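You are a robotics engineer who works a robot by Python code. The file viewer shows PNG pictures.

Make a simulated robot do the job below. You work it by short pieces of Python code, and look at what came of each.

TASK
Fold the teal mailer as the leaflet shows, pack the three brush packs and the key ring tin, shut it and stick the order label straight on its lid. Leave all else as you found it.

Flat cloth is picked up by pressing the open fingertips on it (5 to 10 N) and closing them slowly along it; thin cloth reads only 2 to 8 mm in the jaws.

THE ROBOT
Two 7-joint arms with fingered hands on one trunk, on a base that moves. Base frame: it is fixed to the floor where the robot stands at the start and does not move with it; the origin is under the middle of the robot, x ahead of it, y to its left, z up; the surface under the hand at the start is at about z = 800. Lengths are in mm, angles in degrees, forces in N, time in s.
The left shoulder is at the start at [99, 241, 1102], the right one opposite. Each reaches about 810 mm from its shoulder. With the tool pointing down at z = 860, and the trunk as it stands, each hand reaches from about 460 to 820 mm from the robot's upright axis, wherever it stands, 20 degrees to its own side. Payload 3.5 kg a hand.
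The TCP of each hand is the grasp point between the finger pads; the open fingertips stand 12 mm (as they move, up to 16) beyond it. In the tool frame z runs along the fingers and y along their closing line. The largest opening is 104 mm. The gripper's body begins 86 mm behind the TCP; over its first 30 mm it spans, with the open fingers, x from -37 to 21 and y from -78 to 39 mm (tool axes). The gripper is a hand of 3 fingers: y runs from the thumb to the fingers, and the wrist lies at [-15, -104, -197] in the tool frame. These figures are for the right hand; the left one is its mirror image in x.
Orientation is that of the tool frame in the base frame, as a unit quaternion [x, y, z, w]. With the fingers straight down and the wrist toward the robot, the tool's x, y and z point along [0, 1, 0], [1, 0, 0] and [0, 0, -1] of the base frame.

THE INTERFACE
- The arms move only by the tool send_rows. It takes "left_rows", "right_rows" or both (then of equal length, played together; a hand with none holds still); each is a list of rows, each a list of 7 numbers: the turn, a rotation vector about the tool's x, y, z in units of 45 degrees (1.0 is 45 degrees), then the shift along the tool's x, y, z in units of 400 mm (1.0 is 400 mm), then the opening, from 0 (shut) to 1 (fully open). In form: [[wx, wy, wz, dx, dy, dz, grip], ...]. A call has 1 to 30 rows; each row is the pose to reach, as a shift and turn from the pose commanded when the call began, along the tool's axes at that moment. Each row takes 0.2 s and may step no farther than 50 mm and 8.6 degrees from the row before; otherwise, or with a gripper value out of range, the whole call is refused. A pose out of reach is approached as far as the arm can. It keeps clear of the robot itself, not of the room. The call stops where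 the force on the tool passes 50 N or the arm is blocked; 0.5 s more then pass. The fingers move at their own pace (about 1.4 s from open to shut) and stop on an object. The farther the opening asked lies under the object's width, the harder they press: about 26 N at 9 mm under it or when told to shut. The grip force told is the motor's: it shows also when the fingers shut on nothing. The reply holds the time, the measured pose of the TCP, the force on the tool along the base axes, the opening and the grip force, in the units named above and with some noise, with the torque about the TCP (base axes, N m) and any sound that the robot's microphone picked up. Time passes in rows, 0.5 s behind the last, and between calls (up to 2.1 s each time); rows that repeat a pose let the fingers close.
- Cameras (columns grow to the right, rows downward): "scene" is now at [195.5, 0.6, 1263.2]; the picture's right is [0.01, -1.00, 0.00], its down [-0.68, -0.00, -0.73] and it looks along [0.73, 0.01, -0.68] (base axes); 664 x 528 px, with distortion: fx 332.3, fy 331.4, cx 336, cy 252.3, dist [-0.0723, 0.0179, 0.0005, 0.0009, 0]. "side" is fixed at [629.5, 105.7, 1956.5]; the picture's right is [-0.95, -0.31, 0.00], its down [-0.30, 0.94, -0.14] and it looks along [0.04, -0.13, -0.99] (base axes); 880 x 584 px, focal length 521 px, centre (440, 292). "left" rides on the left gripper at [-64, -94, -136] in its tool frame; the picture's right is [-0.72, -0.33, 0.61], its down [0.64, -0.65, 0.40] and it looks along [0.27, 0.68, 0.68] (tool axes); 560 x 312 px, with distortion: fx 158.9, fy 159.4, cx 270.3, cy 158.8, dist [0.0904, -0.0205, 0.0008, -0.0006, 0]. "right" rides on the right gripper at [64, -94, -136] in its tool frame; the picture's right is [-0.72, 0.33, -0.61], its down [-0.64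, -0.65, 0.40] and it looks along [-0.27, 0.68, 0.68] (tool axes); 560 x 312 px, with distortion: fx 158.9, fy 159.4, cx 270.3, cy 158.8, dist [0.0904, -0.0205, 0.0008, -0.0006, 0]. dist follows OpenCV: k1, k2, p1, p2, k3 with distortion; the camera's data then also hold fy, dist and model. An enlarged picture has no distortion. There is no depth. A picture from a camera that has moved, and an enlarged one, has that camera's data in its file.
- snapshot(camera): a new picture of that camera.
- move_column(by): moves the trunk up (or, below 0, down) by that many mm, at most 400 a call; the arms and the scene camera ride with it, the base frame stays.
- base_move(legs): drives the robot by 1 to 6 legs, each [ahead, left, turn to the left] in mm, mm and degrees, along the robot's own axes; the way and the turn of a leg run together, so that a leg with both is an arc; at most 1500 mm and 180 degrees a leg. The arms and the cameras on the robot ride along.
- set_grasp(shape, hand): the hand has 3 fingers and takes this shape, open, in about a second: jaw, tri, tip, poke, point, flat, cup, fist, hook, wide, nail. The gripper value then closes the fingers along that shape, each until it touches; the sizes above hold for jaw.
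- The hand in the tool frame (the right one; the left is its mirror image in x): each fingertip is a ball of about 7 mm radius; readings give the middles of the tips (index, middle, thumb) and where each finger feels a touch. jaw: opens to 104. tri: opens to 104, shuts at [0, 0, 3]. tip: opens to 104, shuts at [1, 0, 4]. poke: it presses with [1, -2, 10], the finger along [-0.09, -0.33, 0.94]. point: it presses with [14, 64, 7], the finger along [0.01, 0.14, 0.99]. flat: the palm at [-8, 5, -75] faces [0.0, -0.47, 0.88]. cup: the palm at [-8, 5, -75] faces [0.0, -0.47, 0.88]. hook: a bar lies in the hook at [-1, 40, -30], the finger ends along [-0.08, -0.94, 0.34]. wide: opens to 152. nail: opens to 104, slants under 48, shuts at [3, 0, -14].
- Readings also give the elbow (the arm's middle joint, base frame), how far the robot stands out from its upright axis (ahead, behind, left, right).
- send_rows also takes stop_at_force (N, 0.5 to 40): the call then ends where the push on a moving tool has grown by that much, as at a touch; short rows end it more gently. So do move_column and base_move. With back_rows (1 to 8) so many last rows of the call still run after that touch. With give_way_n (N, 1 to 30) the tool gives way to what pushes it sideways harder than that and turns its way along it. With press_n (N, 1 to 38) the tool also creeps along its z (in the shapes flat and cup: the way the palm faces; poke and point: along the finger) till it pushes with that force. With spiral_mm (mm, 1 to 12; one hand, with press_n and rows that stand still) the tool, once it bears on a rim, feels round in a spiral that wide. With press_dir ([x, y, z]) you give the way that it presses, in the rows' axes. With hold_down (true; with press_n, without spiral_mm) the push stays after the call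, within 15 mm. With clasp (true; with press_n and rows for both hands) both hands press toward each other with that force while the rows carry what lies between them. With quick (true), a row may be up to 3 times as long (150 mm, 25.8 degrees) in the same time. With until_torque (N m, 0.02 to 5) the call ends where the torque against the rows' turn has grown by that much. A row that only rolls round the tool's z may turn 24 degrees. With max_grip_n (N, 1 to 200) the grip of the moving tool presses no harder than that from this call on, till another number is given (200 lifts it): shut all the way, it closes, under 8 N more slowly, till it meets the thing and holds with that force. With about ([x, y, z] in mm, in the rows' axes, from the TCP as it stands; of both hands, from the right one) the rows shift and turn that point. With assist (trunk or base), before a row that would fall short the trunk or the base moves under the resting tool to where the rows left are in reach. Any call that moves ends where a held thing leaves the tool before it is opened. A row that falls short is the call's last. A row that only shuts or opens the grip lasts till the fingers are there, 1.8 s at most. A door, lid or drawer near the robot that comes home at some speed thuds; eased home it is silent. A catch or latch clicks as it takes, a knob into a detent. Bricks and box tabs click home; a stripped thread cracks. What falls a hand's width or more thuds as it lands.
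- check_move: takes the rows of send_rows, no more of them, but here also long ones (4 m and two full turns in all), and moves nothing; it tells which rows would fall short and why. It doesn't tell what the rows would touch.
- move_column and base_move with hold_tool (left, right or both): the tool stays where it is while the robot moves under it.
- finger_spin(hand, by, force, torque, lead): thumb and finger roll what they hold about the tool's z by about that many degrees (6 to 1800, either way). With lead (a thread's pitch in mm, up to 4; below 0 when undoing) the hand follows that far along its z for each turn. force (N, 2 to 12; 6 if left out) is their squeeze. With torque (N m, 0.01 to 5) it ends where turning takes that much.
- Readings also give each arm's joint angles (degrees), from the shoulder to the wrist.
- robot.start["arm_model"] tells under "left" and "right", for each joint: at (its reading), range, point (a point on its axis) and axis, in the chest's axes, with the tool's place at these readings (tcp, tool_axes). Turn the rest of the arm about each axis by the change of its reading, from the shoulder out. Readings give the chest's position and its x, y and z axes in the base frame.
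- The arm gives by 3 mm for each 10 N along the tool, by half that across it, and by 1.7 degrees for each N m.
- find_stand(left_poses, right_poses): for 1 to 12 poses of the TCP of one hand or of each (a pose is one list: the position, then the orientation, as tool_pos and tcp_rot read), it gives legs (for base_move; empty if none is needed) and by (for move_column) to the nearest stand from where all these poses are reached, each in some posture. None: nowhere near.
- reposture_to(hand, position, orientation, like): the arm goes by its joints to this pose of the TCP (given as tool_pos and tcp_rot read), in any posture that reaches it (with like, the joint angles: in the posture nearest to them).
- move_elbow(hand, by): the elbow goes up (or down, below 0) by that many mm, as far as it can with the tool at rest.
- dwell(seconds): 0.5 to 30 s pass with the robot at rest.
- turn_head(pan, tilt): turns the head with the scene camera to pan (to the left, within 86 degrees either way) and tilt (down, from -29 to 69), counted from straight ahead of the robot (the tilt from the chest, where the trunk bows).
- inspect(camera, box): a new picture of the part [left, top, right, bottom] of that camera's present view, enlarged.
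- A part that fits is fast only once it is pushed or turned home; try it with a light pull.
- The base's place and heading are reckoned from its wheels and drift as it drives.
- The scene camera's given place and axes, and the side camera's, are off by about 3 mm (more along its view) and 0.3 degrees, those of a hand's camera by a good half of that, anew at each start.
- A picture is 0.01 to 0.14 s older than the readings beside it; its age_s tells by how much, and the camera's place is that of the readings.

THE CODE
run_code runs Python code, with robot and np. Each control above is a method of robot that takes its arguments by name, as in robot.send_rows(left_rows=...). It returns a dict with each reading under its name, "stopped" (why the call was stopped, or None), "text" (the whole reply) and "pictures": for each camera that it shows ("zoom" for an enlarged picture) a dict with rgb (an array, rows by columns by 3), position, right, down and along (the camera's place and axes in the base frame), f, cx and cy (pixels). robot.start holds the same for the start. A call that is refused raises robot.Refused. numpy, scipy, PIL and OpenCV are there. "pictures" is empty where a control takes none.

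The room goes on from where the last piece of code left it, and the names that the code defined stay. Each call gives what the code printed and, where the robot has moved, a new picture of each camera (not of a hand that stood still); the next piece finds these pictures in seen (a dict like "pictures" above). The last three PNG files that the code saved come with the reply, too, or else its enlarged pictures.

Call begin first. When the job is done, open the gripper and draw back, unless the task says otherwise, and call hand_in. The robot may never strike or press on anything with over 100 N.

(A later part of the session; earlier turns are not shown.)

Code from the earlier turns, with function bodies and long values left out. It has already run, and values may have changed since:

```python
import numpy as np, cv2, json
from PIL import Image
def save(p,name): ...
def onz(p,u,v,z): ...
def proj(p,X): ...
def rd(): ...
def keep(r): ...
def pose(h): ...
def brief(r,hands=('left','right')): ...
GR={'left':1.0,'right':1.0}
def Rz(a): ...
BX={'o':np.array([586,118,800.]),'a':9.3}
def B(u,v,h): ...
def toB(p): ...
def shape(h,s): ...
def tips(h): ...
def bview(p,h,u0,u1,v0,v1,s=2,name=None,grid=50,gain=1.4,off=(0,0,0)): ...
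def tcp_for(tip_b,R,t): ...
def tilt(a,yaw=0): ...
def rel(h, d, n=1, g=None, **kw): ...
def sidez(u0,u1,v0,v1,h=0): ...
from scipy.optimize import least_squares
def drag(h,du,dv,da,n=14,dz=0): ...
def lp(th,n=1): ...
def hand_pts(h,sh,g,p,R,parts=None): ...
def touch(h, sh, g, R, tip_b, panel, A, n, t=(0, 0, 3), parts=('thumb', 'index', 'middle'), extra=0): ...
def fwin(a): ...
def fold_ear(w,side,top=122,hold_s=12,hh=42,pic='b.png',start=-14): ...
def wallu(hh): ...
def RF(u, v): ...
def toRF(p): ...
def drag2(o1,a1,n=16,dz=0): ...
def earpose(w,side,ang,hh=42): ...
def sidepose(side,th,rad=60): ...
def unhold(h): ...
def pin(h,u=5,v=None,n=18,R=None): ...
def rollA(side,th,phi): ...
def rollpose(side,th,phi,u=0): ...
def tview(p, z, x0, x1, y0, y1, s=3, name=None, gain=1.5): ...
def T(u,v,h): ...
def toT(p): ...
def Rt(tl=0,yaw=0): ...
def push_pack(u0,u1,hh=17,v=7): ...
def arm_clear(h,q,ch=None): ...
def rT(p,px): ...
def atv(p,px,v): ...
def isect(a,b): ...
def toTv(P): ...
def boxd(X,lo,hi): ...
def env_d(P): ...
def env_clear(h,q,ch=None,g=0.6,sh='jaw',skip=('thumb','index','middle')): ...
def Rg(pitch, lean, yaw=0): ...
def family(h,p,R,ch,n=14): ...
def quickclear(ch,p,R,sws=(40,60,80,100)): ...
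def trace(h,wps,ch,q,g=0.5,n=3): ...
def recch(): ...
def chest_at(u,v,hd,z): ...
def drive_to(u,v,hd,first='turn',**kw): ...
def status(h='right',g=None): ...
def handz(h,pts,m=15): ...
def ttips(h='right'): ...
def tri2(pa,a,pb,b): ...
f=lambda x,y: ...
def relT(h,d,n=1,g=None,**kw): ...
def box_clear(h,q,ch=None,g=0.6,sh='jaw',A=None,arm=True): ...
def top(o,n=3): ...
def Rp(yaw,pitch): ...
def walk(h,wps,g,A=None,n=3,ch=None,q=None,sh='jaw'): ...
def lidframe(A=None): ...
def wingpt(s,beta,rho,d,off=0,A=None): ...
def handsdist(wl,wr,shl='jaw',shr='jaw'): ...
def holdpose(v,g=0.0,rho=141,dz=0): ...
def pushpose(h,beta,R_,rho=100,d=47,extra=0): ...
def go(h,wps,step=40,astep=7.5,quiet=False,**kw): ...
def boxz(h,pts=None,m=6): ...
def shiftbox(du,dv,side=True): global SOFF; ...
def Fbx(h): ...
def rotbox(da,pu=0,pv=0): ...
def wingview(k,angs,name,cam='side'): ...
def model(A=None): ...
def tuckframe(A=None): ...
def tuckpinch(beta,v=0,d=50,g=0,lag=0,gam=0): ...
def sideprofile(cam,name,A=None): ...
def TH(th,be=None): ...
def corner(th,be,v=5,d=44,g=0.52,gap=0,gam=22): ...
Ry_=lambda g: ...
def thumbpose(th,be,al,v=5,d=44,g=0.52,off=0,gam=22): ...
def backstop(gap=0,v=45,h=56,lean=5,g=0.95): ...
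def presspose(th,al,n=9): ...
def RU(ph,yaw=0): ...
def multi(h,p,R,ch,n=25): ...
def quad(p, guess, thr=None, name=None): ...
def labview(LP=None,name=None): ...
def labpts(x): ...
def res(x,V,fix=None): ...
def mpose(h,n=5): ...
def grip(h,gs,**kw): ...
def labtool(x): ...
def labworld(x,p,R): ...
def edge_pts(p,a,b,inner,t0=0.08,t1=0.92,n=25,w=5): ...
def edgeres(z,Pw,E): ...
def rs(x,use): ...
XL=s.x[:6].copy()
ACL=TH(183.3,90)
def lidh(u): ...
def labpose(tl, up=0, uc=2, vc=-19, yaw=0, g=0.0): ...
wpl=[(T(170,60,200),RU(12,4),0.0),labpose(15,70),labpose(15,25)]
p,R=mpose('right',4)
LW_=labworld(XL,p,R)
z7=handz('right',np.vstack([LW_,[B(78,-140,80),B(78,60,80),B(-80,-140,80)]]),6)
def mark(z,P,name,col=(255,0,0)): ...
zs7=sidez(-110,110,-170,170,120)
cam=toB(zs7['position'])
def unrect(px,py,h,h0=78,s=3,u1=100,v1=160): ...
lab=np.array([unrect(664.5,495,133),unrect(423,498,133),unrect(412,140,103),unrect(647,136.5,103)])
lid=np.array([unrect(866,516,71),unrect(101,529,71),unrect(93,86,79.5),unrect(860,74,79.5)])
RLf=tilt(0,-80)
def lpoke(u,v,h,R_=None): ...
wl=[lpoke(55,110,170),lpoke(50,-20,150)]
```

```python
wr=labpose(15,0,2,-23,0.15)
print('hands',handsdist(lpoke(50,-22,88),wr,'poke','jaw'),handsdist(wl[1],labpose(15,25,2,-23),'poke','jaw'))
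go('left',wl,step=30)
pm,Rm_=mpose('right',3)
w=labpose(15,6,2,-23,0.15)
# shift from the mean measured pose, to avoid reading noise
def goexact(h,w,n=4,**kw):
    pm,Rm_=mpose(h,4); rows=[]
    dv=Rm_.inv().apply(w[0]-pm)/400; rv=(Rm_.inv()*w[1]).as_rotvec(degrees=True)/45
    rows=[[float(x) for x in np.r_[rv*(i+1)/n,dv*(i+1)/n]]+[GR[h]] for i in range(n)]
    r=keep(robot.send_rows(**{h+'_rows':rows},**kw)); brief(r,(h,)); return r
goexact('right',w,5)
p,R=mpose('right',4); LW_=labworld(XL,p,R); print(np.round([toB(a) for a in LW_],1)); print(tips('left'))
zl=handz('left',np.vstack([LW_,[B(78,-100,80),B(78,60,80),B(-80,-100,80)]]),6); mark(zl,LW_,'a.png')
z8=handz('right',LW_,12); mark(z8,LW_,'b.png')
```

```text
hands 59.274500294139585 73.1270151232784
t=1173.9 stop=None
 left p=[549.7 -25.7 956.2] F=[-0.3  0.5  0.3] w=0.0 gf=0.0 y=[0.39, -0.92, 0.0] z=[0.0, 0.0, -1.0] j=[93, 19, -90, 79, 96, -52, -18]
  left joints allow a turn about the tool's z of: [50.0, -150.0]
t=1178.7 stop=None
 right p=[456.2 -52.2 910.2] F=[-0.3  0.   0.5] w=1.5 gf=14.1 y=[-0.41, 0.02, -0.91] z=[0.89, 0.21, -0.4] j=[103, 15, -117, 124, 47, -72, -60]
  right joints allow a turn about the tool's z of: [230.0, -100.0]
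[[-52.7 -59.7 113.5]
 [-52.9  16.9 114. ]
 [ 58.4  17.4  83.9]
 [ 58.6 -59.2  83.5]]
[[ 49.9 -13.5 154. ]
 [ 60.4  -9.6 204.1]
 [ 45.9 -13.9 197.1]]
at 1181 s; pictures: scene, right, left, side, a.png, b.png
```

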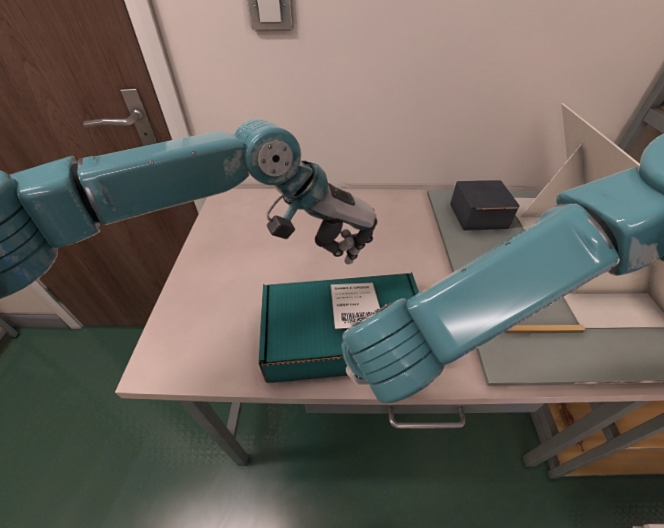

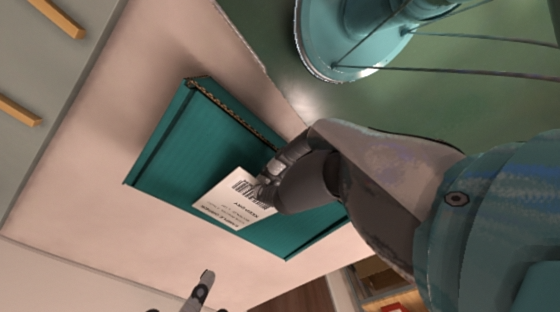

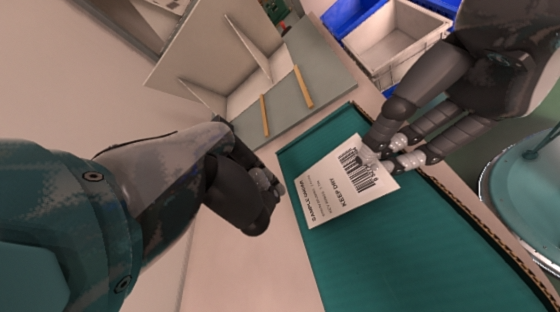

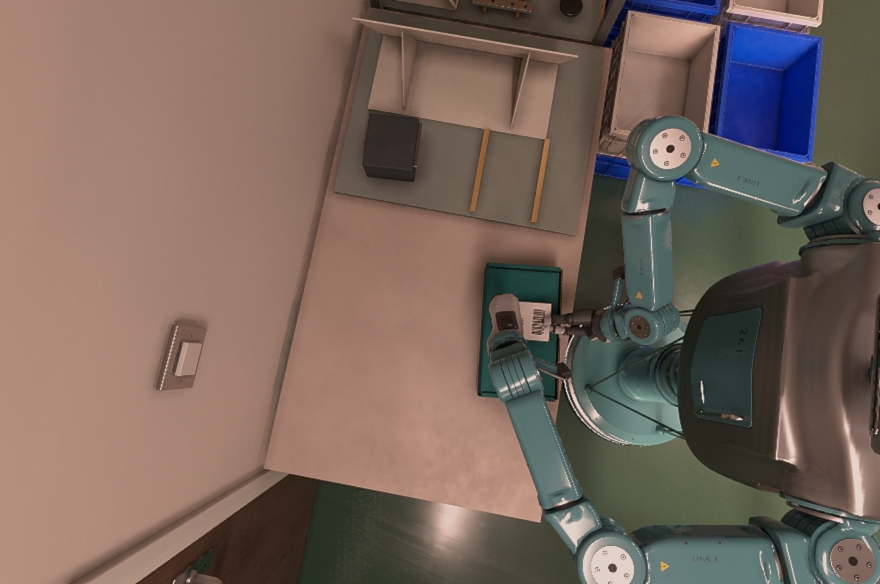

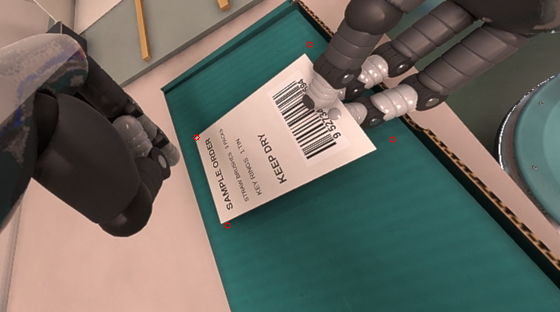

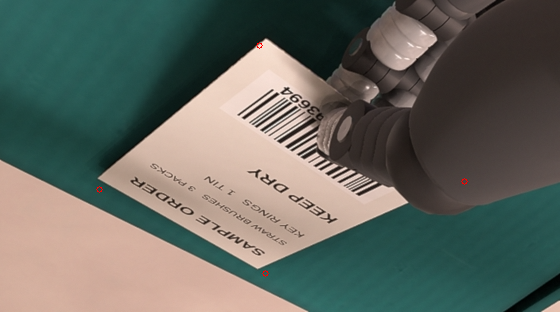

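```python
r=keep(robot.dwell(seconds=1)); print({k:r[k] for k in r if k.startswith(('right_','left_')) and any(t in k for t in('touch','tips','force','width'))})
p8,R8=mpose('right',4)
z8=handz('right',LW_,12); mark(z8,LW_,'b.png')
zl=handz('left',LW_,12); mark(zl,LW_,'a.png')
sc=robot.snapshot(camera='scene')['pictures']['scene']; c=proj(sc,np.vstack([LW_,[B(80,60,80),B(80,-130,80)]])); lo=c.min(0)-8;hi=c.max(0)+8
zc8=robot.inspect(camera='scene',box=[int(lo[0]),int(lo[1]),int(hi[0]),int(hi[1])])['pictures']['zoom']; mark(zc8,LW_,'c.png')
```

```text
{'left_wrist_force': [0.3, 0.1, 0.5], 'left_mean force': [0.0, 0.04, -0.04], 'left_gripper_width': 0.0, 'left_grasp_force': 0.1, 'left_fingertips': [[-1.9, -2.2, 2.3], [9.2, -4.2, -47.8], [-5.8, -2.5, -40.8]], 'right_wrist_force': [1.0, -0.2, 0.0], 'right_mean force': [0.21, 0.0, 0.04], 'right_gripper_width': 0.8, 'right_grasp_force': 14.1, 'right_fingertips': [[6.9, 5.4, 3.3], [-9.4, 7.8, 3.5], [1.1, -3.5, 2.0]], 'right_touch': [[6.0, 0.7, 2.9], [-11.1, 2.8, 3.2], [1.4, 0.8, 2.8]]}
at 1184 s; pictures: scene, side, b.png, a.png, c.png
```

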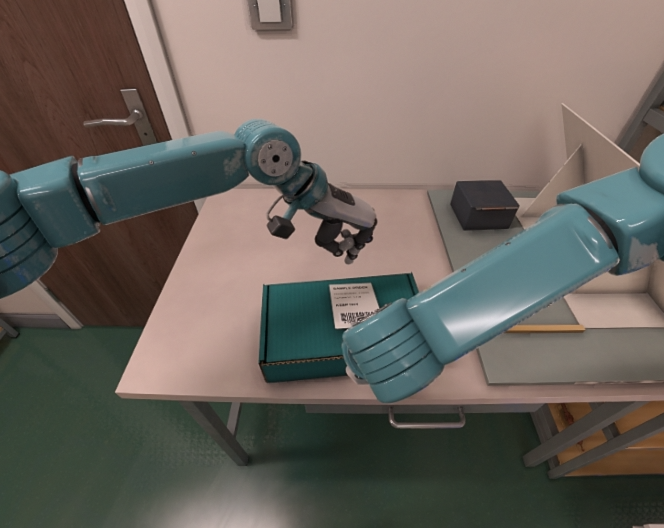

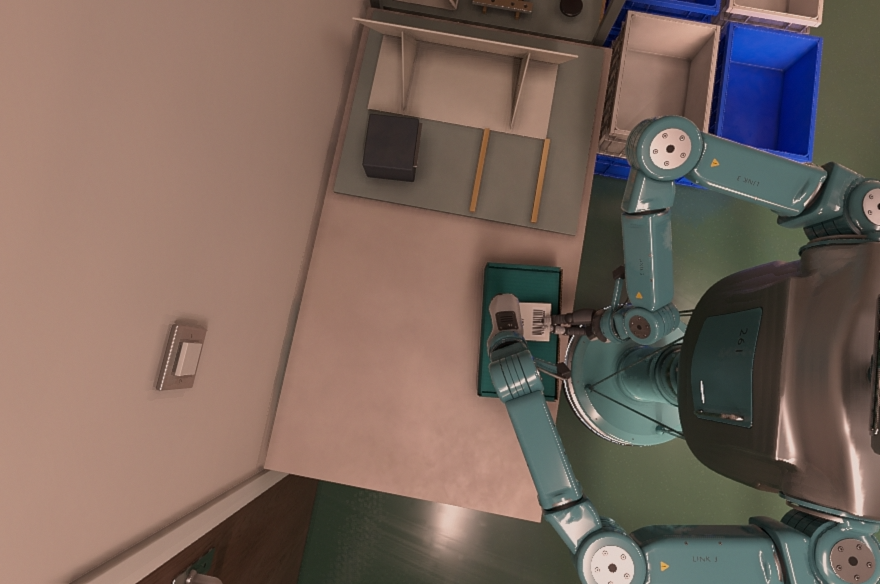

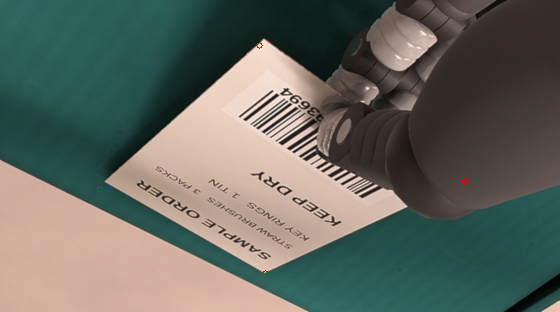

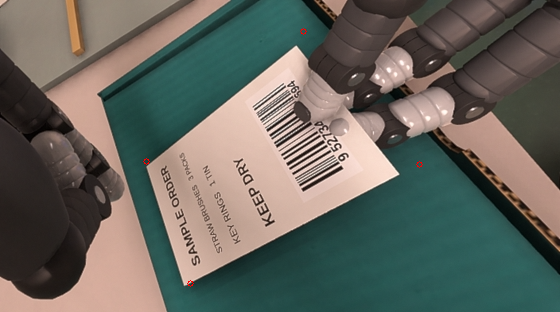

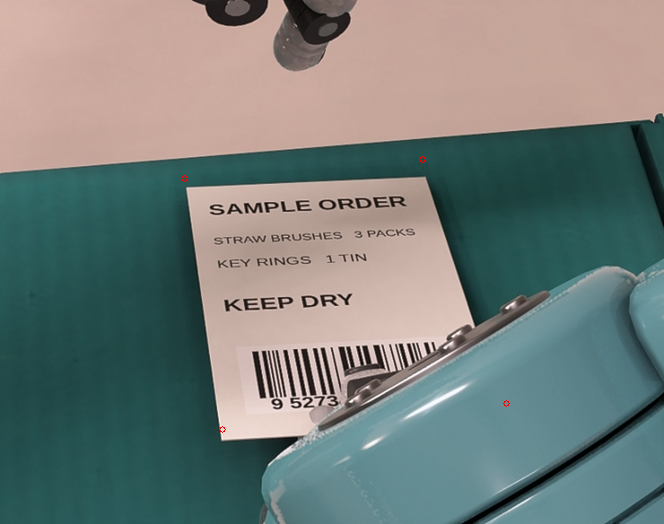

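```python
Eh={0:edge_pts(z8,(264,39),(325,80),(250,170)),1:edge_pts(z8,(407,207),(263,272),(250,170)),2:edge_pts(z8,(263,272),(106,181),(250,170)),3:edge_pts(z8,(106,181),(264,39),(250,170))}
El={0:edge_pts(zl,(368,136),(398,174),(250,180)),1:edge_pts(zl,(398,174),(184,285),(250,180)),2:edge_pts(zl,(184,285),(146,163),(250,180)),3:edge_pts(zl,(146,163),(297,45),(250,180))}
Ec={0:edge_pts(zc8,(295,436),(221,440),(320,270)),1:edge_pts(zc8,(221,440),(186,187),(320,270)),2:edge_pts(zc8,(186,187),(426,177),(320,270)),3:edge_pts(zc8,(426,177),(472,320),(320,270))}
def rs2(x,use):
    Pw=labworld(x,p8,R8); o=[]
    if 'h' in use: o.append(edgeres(z8,Pw,Eh))
    if 'c' in use: o.append(edgeres(zc8,Pw+x[6:9],Ec)); 
    if 'l' in use: o.append(edgeres(zl,Pw+x[9:12],El))
    o.append(x[6:]*0.02); return np.concatenate(o)
for use in ('h','hc','hcl'):
    s=least_squares(rs2,np.r_[XL,np.zeros(6)],args=(use,),loss='soft_l1',f_scale=0.5); print(use,np.round(s.x,1),np.round(s.fun.std(),2))
    print(np.round([toB(a) for a in labworld(s.x[:6],p8,R8)],1).tolist())
print(np.round(XL,1))
```

```text
h [ 0.5  1.9 -6.3 -3.8 -8.3  0.2  0.   0.   0.   0.   0.   0. ] 0.15
[[-52.4, -58.8, 109.3], [-51.3, 17.7, 112.6], [60.0, 17.5, 82.5], [58.9, -59.0, 79.2]]
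hc [ 0.5  1.6 -6.6 -3.9 -8.3  0.2 -4.8 -1.3  1.4  0.   0.   0. ] 0.17
[[-52.6, -58.8, 109.7], [-51.5, 17.7, 112.9], [59.7, 17.3, 82.6], [58.6, -59.2, 79.4]]
hcl [ 0.6  1.4 -7.  -4.1 -8.2  0.2 -4.4 -1.1  1.   5.5 -0.3 -4.7] 0.21
[[-52.9, -59.0, 110.1], [-51.9, 17.6, 113.1], [59.4, 17.2, 82.8], [58.3, -59.3, 79.8]]
[ 1.1 -0.4 -8.2 -6.2 -8.4  0.4]
at 1184 s; pictures: none, as the robot has not moved
```

```python
s=least_squares(rs2,np.r_[XL,np.zeros(6)],args=('hc',),loss='soft_l1',f_scale=0.5); XL=s.x[:6].copy()
w=labpose(15,0.3,1.7,-21.5,0.1)
dv=R8.inv().apply(w[0]-p8)/400; rv=(R8.inv()*w[1]).as_rotvec(degrees=True)/45; print(np.round(dv*400,1),np.round(rv*45,2))
wL=lpoke(49,-21.5,101); pl,Rl=pose('left'); dl=Rl.inv().apply(wL[0]-pl)/400; print(np.round(dl*400,1))
n=5
rr=[[float(x) for x in np.r_[rv*(i+1)/n,dv*(i+1)/n]]+[0.0] for i in range(n)]
rl=[[0,0,0]+[float(x) for x in dl*(i+1)/n]+[1.0] for i in range(n)]
r=keep(robot.send_rows(right_rows=rr,left_rows=rl)); brief(r,('left','right'))
p9,R9=pose('right'); LW_=labworld(XL,p9,R9); print(np.round([toB(a) for a in LW_],1)); print(tips('left')[0],r['right_fingertips'],r['right_touch'])
z9=handz('right',LW_,12); mark(z9,LW_,'b.png')
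zl=handz('left',LW_,12); mark(zl,LW_,'a.png')
sc=robot.snapshot(camera='scene')['pictures']['scene']; c=proj(sc,np.vstack([LW_,[B(80,60,80),B(80,-130,80)]])); lo=c.min(0)-8;hi=c.max(0)+8
zc9=robot.inspect(camera='scene',box=[int(lo[0]),int(lo[1]),int(hi[0]),int(hi[1])])['pictures']['zoom']; mark(zc9,LW_,'c.png')
```

```text
[1.3 2.3 1.1] [ 0.2  0.1 -2.6]
[-2.3  7.7 53. ]
t=1185.3 stop=None
 left p=[551.1 -35.9 900. ] F=[ 0.2  0.3 -0.6] w=0.0 gf=0.0 y=[0.39, -0.92, 0.0] z=[0.0, 0.0, -1.0] j=[88, 16, -93, 75, 94, -46, -20]
 right p=[457.1 -53.7 905.8] F=[0.  0.7 0.1] w=2.0 gf=13.7 y=[-0.4, -0.03, -0.92] z=[0.9, 0.21, -0.39] j=[103, 13, -119, 123, 48, -73, -61]
  left joints allow a turn about the tool's z of: [50.0, -150.0] | right joints allow a turn about the tool's z of: [230.0, -100.0]
[[-51.4 -60.7 107.1]
 [-51.4  15.9 106.6]
 [ 60.   15.7  76.8]
 [ 60.  -60.8  77.3]]
[ 48.7 -23.9  97.7] [[5.5, 4.0, 3.5], [-9.0, 7.1, 3.0], [1.1, -3.5, 2.0]] [[5.6, 1.4, 3.5], [-10.1, 2.2, 1.9], [0.6, 0.5, 3.1]]
at 1185 s; pictures: scene, right, left, side, b.png, a.png, c.png
```

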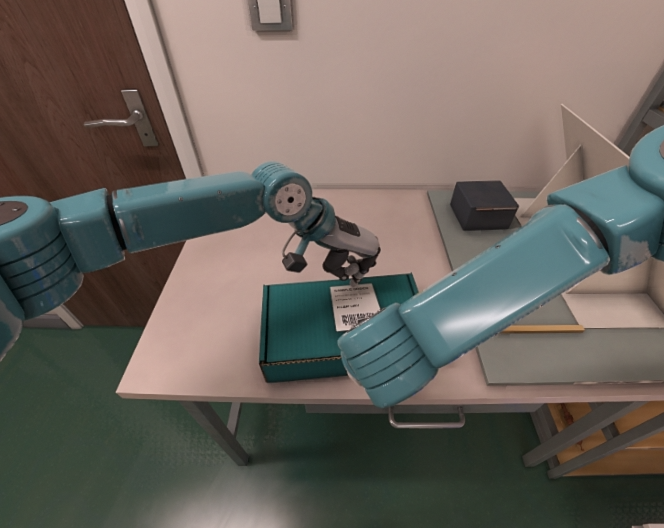

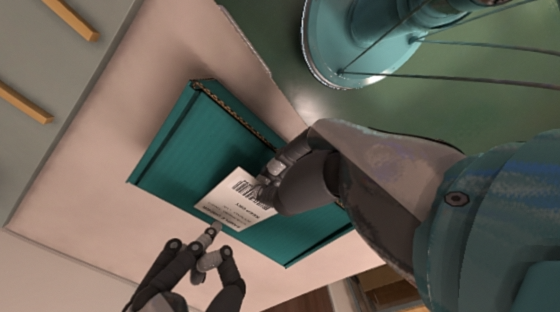

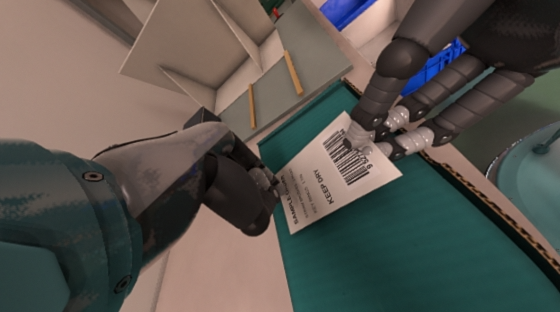

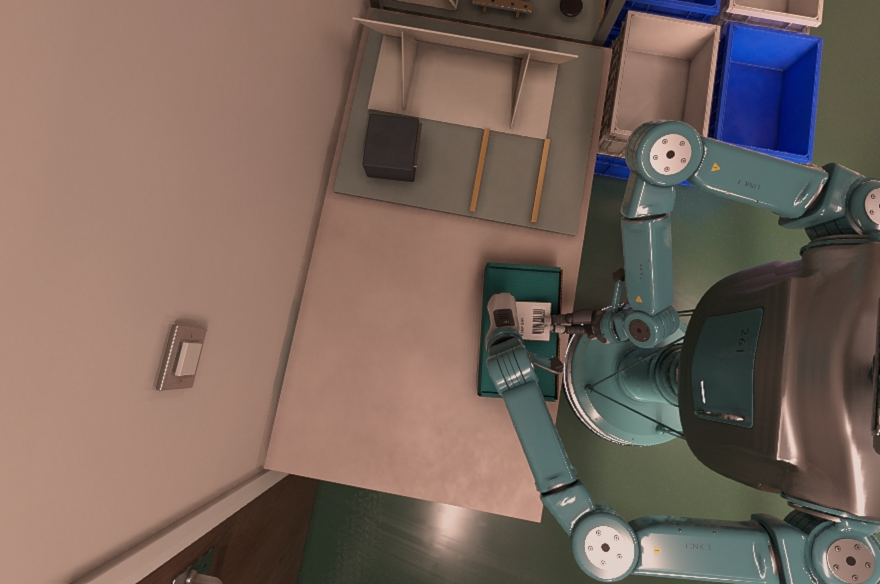

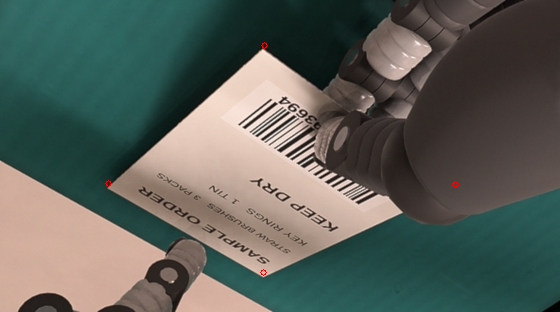

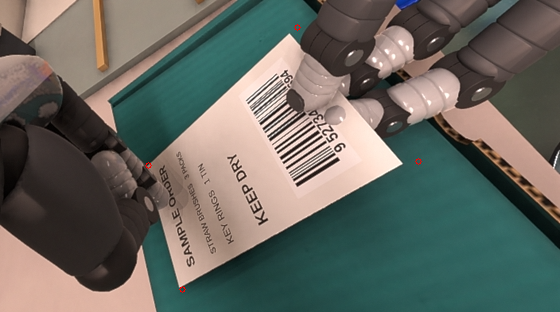

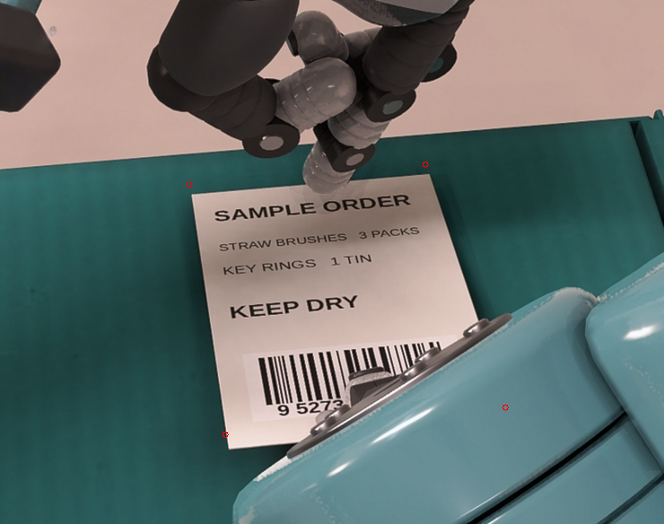

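```python
def edge_any(p,a,b,n=25,w=5,ch=0):
    from scipy.ndimage import map_coordinates
    g=np.ascontiguousarray(p['rgb'])[:,:,ch].astype(np.float32)
    a=np.array(a,float);b=np.array(b,float); d=(b-a)/np.linalg.norm(b-a); nn=np.array([-d[1],d[0]]); P=[]
    for t in np.linspace(0.03,0.97,n):
        s=np.arange(-w,w+.01,0.25); X=a+(b-a)*t+s[:,None]*nn
        v=map_coordinates(g,[X[:,1],X[:,0]],order=1,mode='nearest'); dv=np.abs(np.convolve(np.gradient(v),np.ones(5)/5,'same')); P.append(X[np.argmax(dv)])
    return np.array(P)
def linefit(p,segs,h):
    P=np.vstack([edge_any(p,a,b) for a,b in segs]); X=np.array([toB(onz(p,*x,800+h)) for x in P])
    k=np.polyfit(X[:,1],X[:,0],1); return 'u@-21 %.1f  yaw %.2f  rms %.2f'%(np.polyval(k,-21),-np.degrees(np.arctan(k[0])),np.std(X[:,0]-np.polyval(k,X[:,1])))
print('scene label',linefit(zc9,[((192,195),(298,186)),((352,181),(430,174))],78.5))
print('scene hinge',linefit(zc9,[((2,170),(220,153)),((390,140),(625,122))],79.5))
print('hand label',linefit(z9,[((110,186),(180,225)),((210,243),(270,277))],78.5))
print('hand hinge',linefit(z9,[((2,162),(160,251)),((205,276),(262,308))],79.5))
for px in ((192,195),(430,174)): print(np.round(toB(onz(zc9,*px,878.5)),1))
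print(np.round(toB(onz(zc9,630,122,879.5)),1))
```

```text
scene label u@-21 54.7  yaw 0.23  rms 0.06
scene hinge u@-21 70.7  yaw 0.06  rms 0.06
hand label u@-21 60.9  yaw 0.43  rms 0.54
hand hinge u@-21 75.5  yaw -0.17  rms 0.08
[54.1 15.4 78.5]
[ 54.6 -61.5  78.5]
[  68.7 -130.8   79.5]
at 1185 s; pictures: none, as the robot has not moved
```

```python
r=rel('left',[0.8,1.5,-6.5],2); print(tips('left')[0],r['left_wrist_force'])
r=keep(robot.send_rows(left_rows=[[0,0,0,0,0,0,1.0]]*8,press_n=3,press_dir=[0,0,1],hold_down=True)); print(r['text'])
print(tips('left')[0])
z9=handz('right',LW_,12); mark(z9,LW_,'b.png')
zl=handz('left',LW_,12); mark(zl,LW_,'a.png')
```

```text
[ 49.  -21.3  92.1] [-0.4, 0.3, -0.2]
t: 1188.7
left_tool_pos: [550.1, -32.1, 890.1]
left_tcp_rot: [0.98, 0.198, 0.001, 0.0]
left_wrist_force: [0.3, 0.9, 3.7]
left_mean force: [0.09, 0.09, 1.58]
left_still pressing with: 3
left_ft_torque: [0.0, 0.01, 0.03]
left_gripper_width: 0.0
left_grasp_force: 0.1
left_shape: poke
left_fingertips: [[-2.0, -0.8, 1.8], [9.2, -4.2, -47.8], [-5.8, -2.5, -40.8]]
left_touch: [[-5.0, 3.2, 10.5], -, -]
left_joint angles: [86.6, 16.5, -93.2, 74.7, 93.8, -45.7, -21.0]
left_elbow: [334.4, 267.5, 1134.7]
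right_tool_pos: [457.1, -53.8, 905.7]
right_tcp_rot: [0.637, -0.54, 0.329, -0.441]
right_wrist_force: [-0.6, 1.1, -0.1]
right_mean force: [0.09, 0.16, -0.31]
right_ft_torque: [0.02, -0.01, -0.01]
right_gripper_width: 2.0
right_grasp_force: 13.9
right_shape: jaw
right_fingertips: [[5.5, 4.0, 3.5], [-9.0, 7.1, 3.0], [1.1, -3.5, 2.0]]
right_touch: [[6.2, 1.4, 3.5], [-9.8, 1.7, 1.3], [0.9, 0.9, 1.7]]
right_joint angles: [103.2, 13.2, -119.0, 123.4, 47.8, -73.0, -60.6]
right_elbow: [409.8, -306.9, 1209.5]
left joints allow a turn about the tool's z of: [40.0, -150.0]
trunk travel left (down, up): [-287.0, 467.0]
robot x, y, heading: [14.2, -68.7, 6.8]
stands out: [584.0, 240.0, 364.0, 356.0]
chest position: [61.5, -64.2, 1196.0]
chest axes: [[0.9833, 0.1211, -0.1355], [-0.1223, 0.9925, 0.0], [0.1345, 0.0166, 0.9908]]
head pan, tilt: [-0.1, 45.0]
[ 48.7 -21.4  88.3]
at 1189 s; pictures: scene, left, side, b.png, a.png
```

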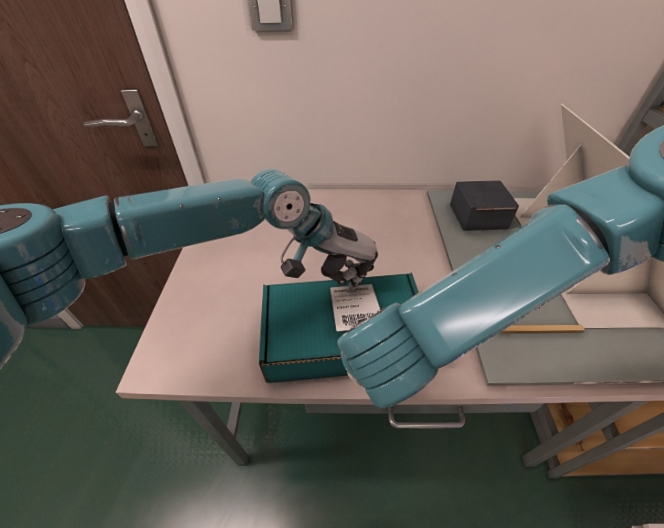

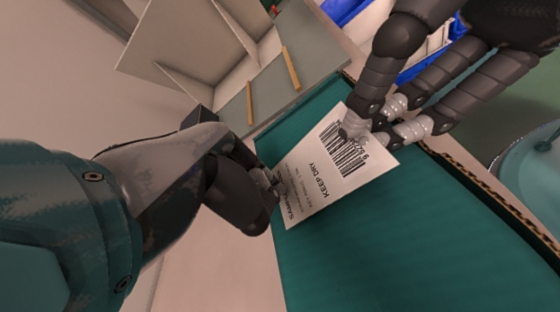

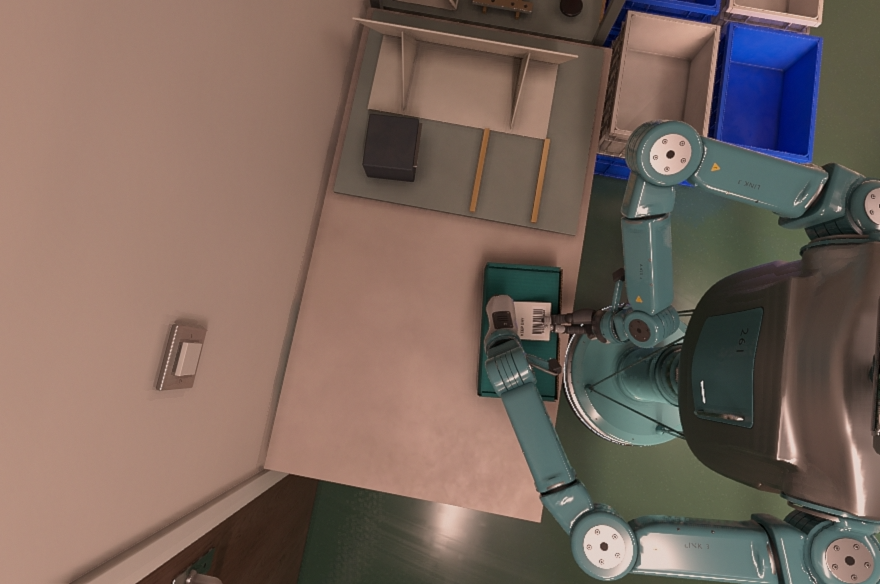

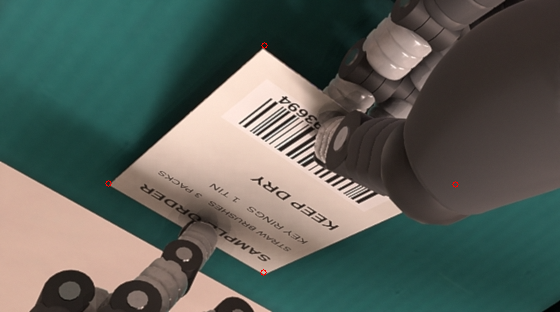

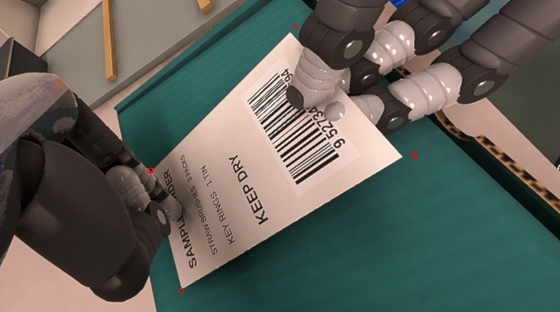

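```python
r=grip('right',[0.05,0.08,0.11,0.11,0.11]); print(r['right_fingertips'],r['left_mean force'],r.get('left_still pressing with'))
z9=handz('right',LW_,12); mark(z9,LW_,'b.png')
zl=handz('left',LW_,12); mark(zl,LW_,'a.png')
```

```text
w 8.8 gf 0.1 F [0.5, 0.0, -1.1] [-0.46, -0.04, -0.39] touch None None
[[6.2, 10.2, 4.4], [-10.0, 10.8, 3.4], [0.8, -9.8, 2.1]] [0.16, 0.68, 3.02] 3
at 1190 s; pictures: scene, right, side, b.png, a.png
```

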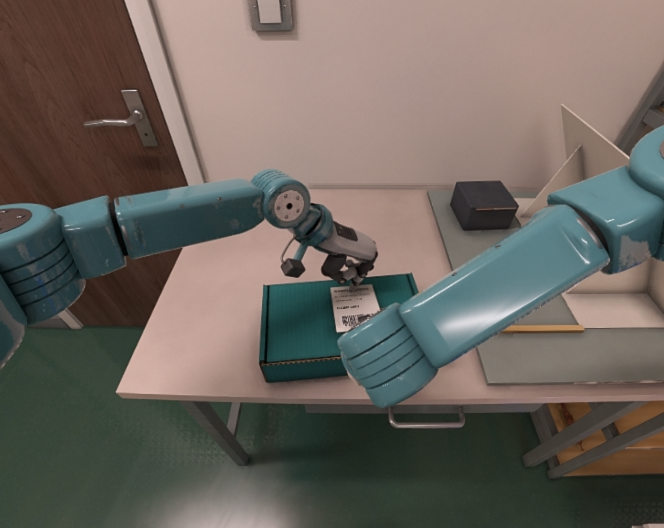

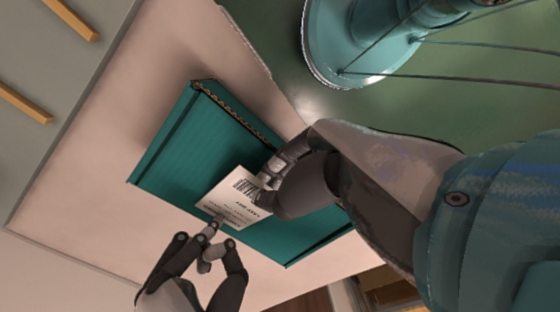

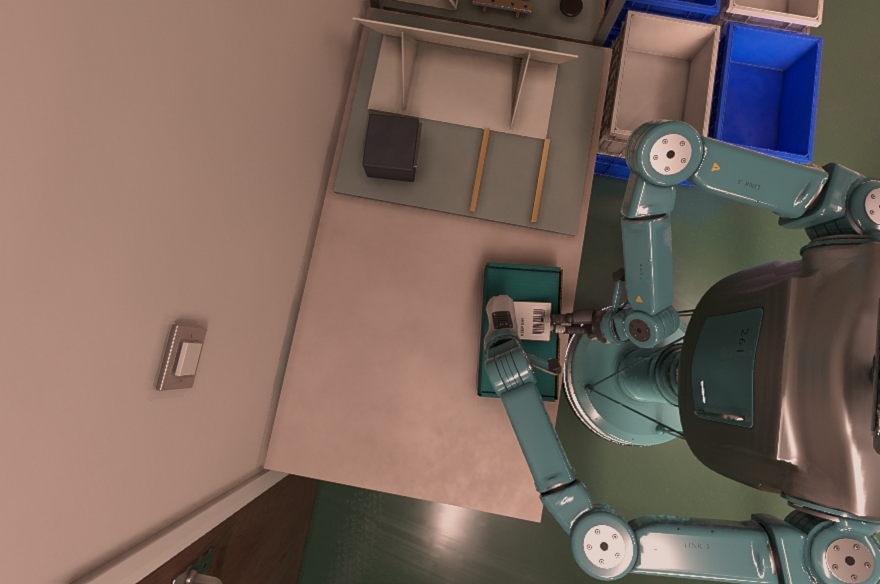

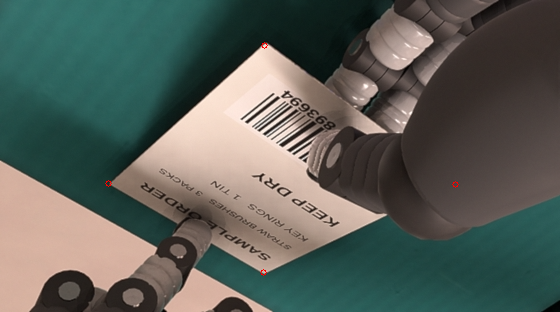

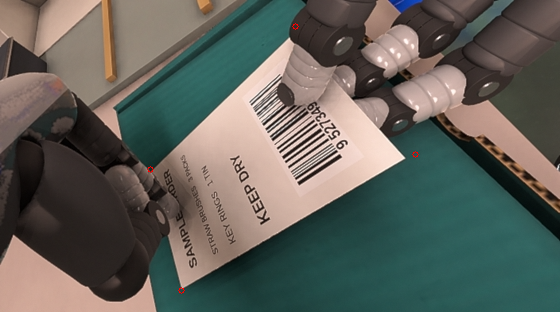

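```python
r=rel('right',[-8,0,0.5],6); print(r['right_wrist_force'],r.get('right_touch'),r['left_wrist_force'],r.get('left_still pressing with'))
zl=handz('left',LW_,12); mark(zl,LW_,'a.png')
r=rel('right',[-13,0,2],12); print(r['right_wrist_force'],r.get('right_touch'),r['left_wrist_force'],r.get('left_still pressing with'),r['stopped'])
r=keep(robot.dwell(seconds=1)); print(tips('left')[0],r['left_mean force'],[l for l in r['text'].split('\n') if 'sound' in l or 'hear' in l])
zl=handz('left',LW_,12); mark(zl,LW_,'b.png')
z9=handz('right',np.vstack([LW_,[B(-60,-60,70)]]),12); mark(z9,LW_,'c.png')
```

```text
[-0.3, -0.4, -0.5] None [1.0, -0.6, 3.2] 3
[-0.8, 0.0, 0.7] None [-0.8, 0.5, 0.5] 3 None
[ 49.1 -22.8  83.7] [0.2, -0.43, 3.27] []
at 1196 s; pictures: scene, right, left, side, a.png, b.png, c.png
```

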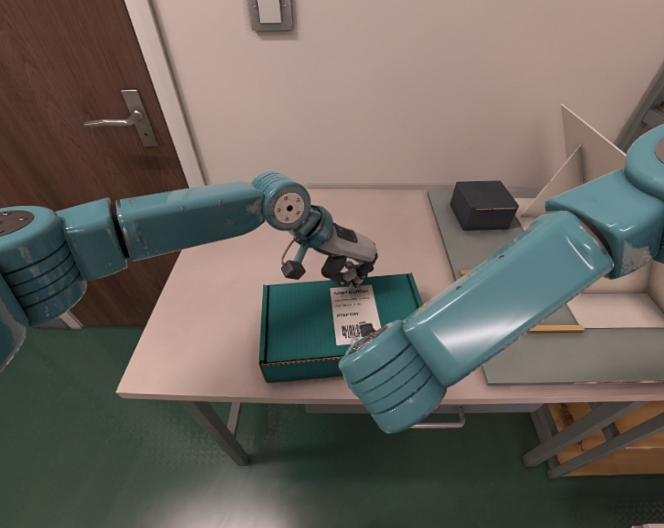

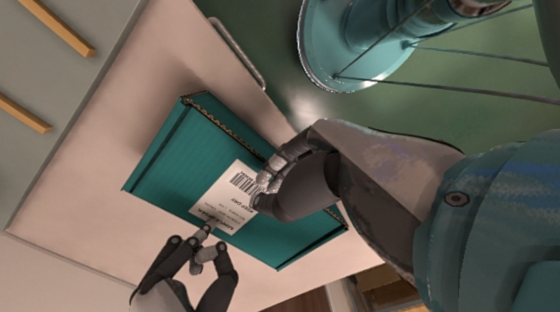

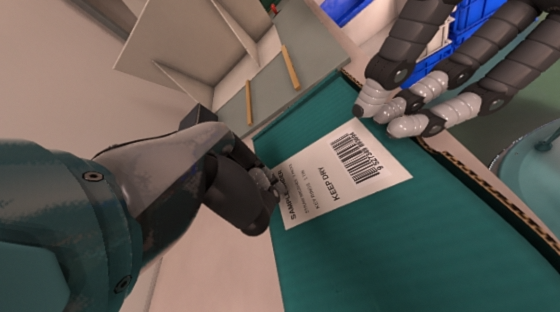

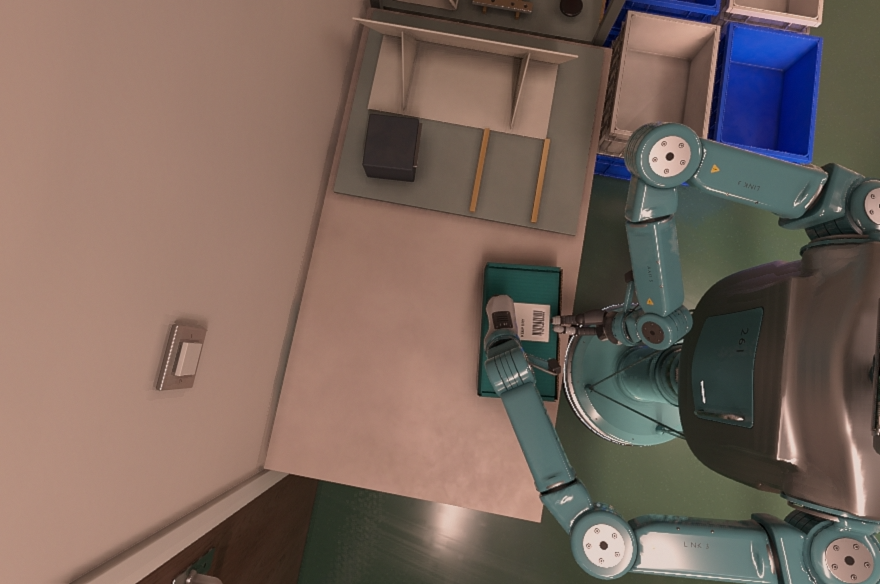

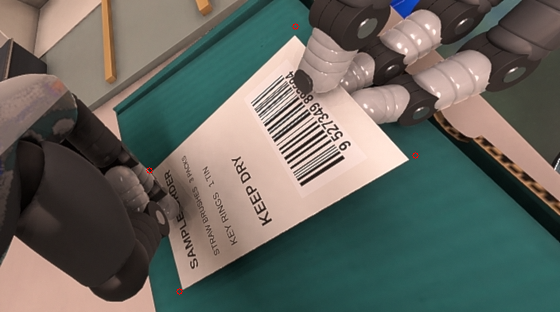

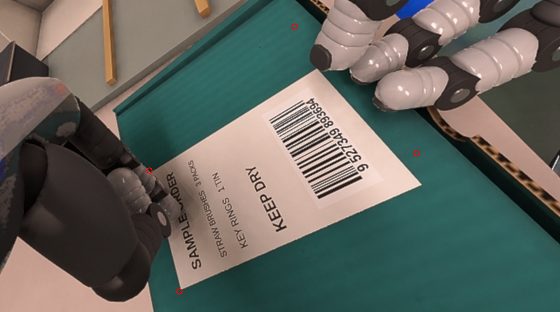

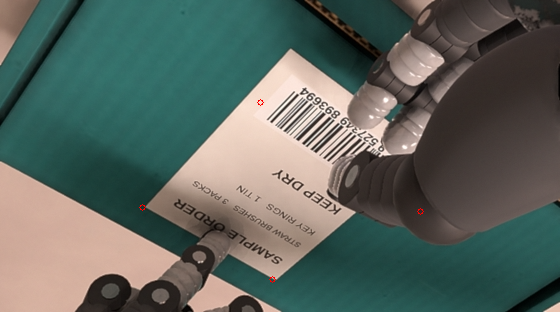

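```python
r=rel('right',[-5,0,30],2)
p,R=pose('right')
wpr=[(p+Rz(BX['a']).apply([10,-60,50]),R,0.11),(T(60,50,230),RU(18,4),0.3)]
walk('right',wpr,0.3,ACL,n=2)
go('right',wpr,step=30)
r=rel('left',[0,0,12],3); r=rel('left',[0,0,40],2)
def labcheck(name='a.png'):
    sc=robot.snapshot(camera='scene')['pictures']['scene']; c=proj(sc,[B(u,v,80) for u in(-85,85) for v in(-142,142)]); lo=c.min(0)-4;hi=c.max(0)+4
    z=robot.inspect(camera='scene',box=[int(lo[0]),int(lo[1]),int(hi[0]),int(hi[1])])['pictures']['zoom']; return z
zc10=labcheck(); save(zc10,'a.png'); bview(zc10,76,-100,100,-160,160,s=3,name='b.png',gain=1.1)
```

```text
[-30. 217. 164.] d276 e0 [104, 24, -108, 135, 53, -83, -66] [('middle/F', 55), ('index/F', 59), ('middle/T', 61)]
[-22. 187. 189.] d263 e0 [106, 32, -105, 138, 56, -82, -72] [('middle/F', 79), ('index/F', 84), ('middle/T', 85)]
[ 19. 119. 210.] d267 e0 [104, 48, -100, 137, 56, -80, -90] [('middle/SR', 98), ('middle/F', 99), ('middle/lid', 103)]
[ 60.  50. 230.] d291 e0 [101, 60, -95, 132, 57, -75, -108] [('middle/SR', 137), ('middle/F', 146), ('middle/lid', 147)]
t=1199.4 stop=None
 right p=[ 553.  -245.  1028.8] F=[ 0.2 -0.1 -0.1] w=32.7 gf=0.1 y=[-0.3, -0.06, -0.95] z=[0.93, 0.18, -0.31] j=[127, 56, -124, 132, 60, -62, -99]
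  right joints allow a turn about the tool's z of: [80.0, -100.0]
at 1201 s; pictures: scene, right, left, side, a.png, b.png
```

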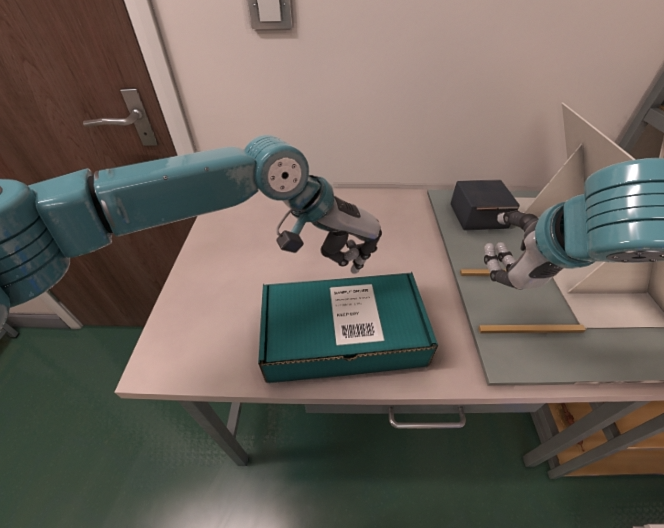

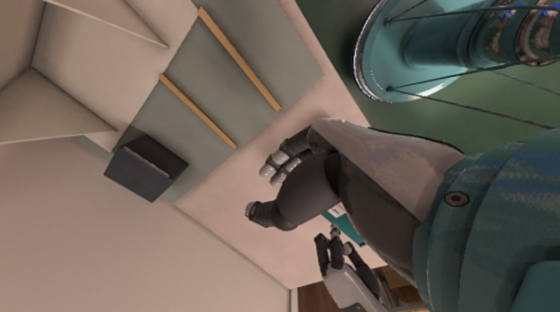

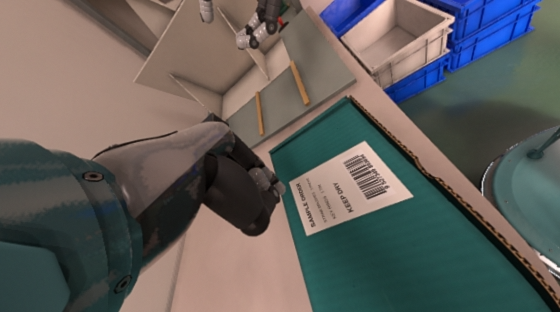

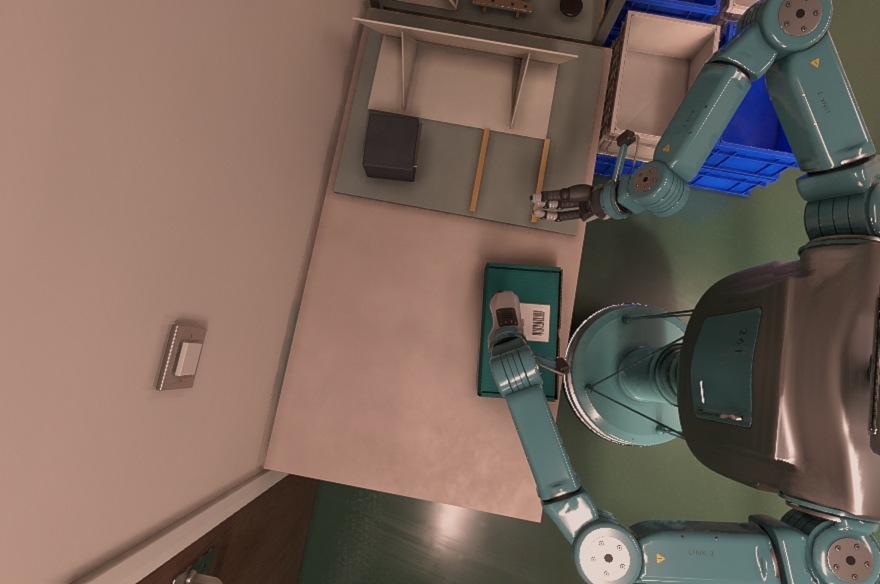

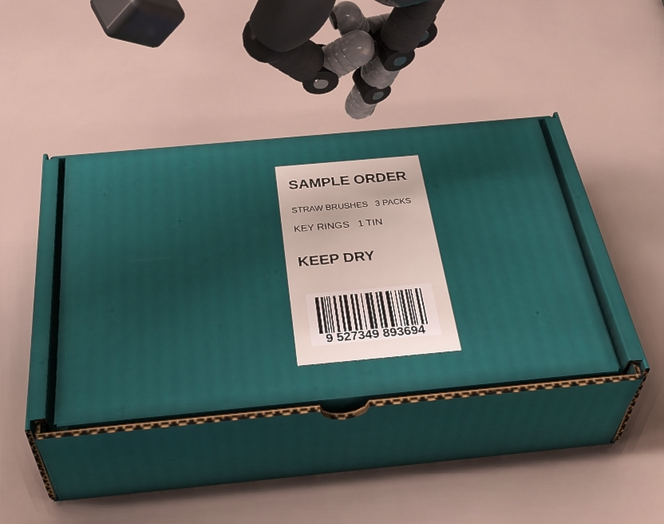

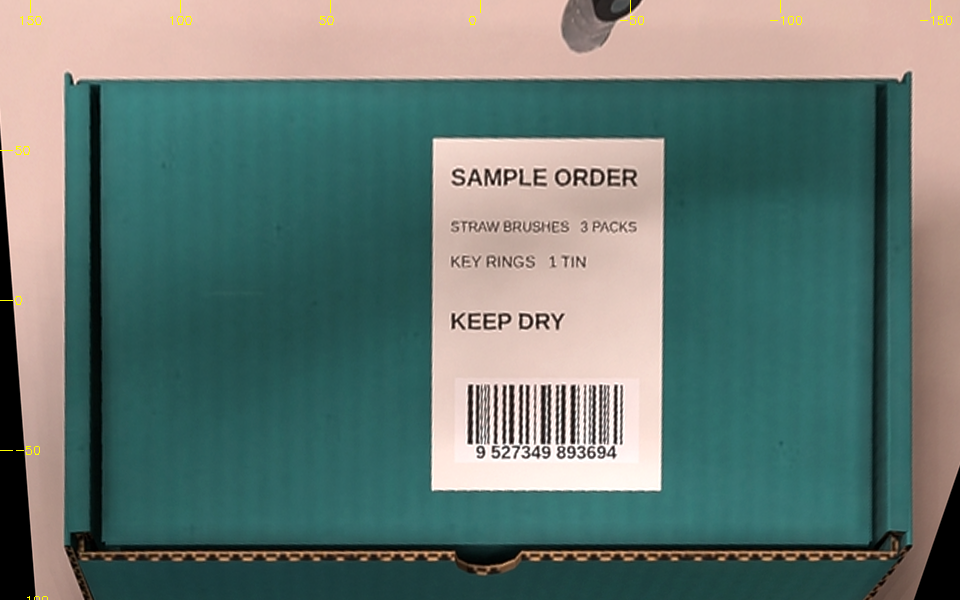

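```python
def dab(u,v,N=8,rows=10):
    tp=np.array([-2.0,-1.5,2.2])
    w=lambda h:(tcp_for([u,v,h],RLf,tp),RLf,1.0)
    p,R=pose('left'); h0=toB(p)[2]
    go('left',[w(lidh(u)+20),w(lidh(u)+10)+(2,)],step=25,quiet=True)
    r=keep(robot.send_rows(left_rows=[[0,0,0,0,0,0,1.0]]*rows,press_n=N,press_dir=[0,0,1]))
    t=tips('left')[0]; print((u,v),'tip',t,'over lid %.1f'%(t[2]-lidh(u)),'F',r['left_wrist_force'],r.get('left_mean force'),r['stopped'],[l for l in r['text'].split('\n') if 'sound' in l or 'hear' in l])
    r=rel('left',[0,0,14],2)
for uv in ((0,-21),(30,-21),(-30,-21)): dab(*uv)
r=rel('left',[40,40,50],3)
zc11=labcheck(); bview(zc11,76,-100,100,-160,160,s=3,name='b.png',gain=1.1)
```

```text
(0, -21) tip [  3.3 -21.4  82.1] over lid 7.0 F [-1.3, -0.2, 9.2] [-0.34, -0.65, 6.78] None []
(30, -21) tip [ 30.5 -23.   81.9] over lid 5.1 F [-1.7, 1.6, 7.7] [-0.31, -0.75, 7.3] None []
(-30, -21) tip [-28.2 -23.2  80.7] over lid 7.4 F [0.4, -1.0, 8.0] [0.06, -0.91, 6.99] None []
at 1217 s; pictures: scene, left, side, b.png
```

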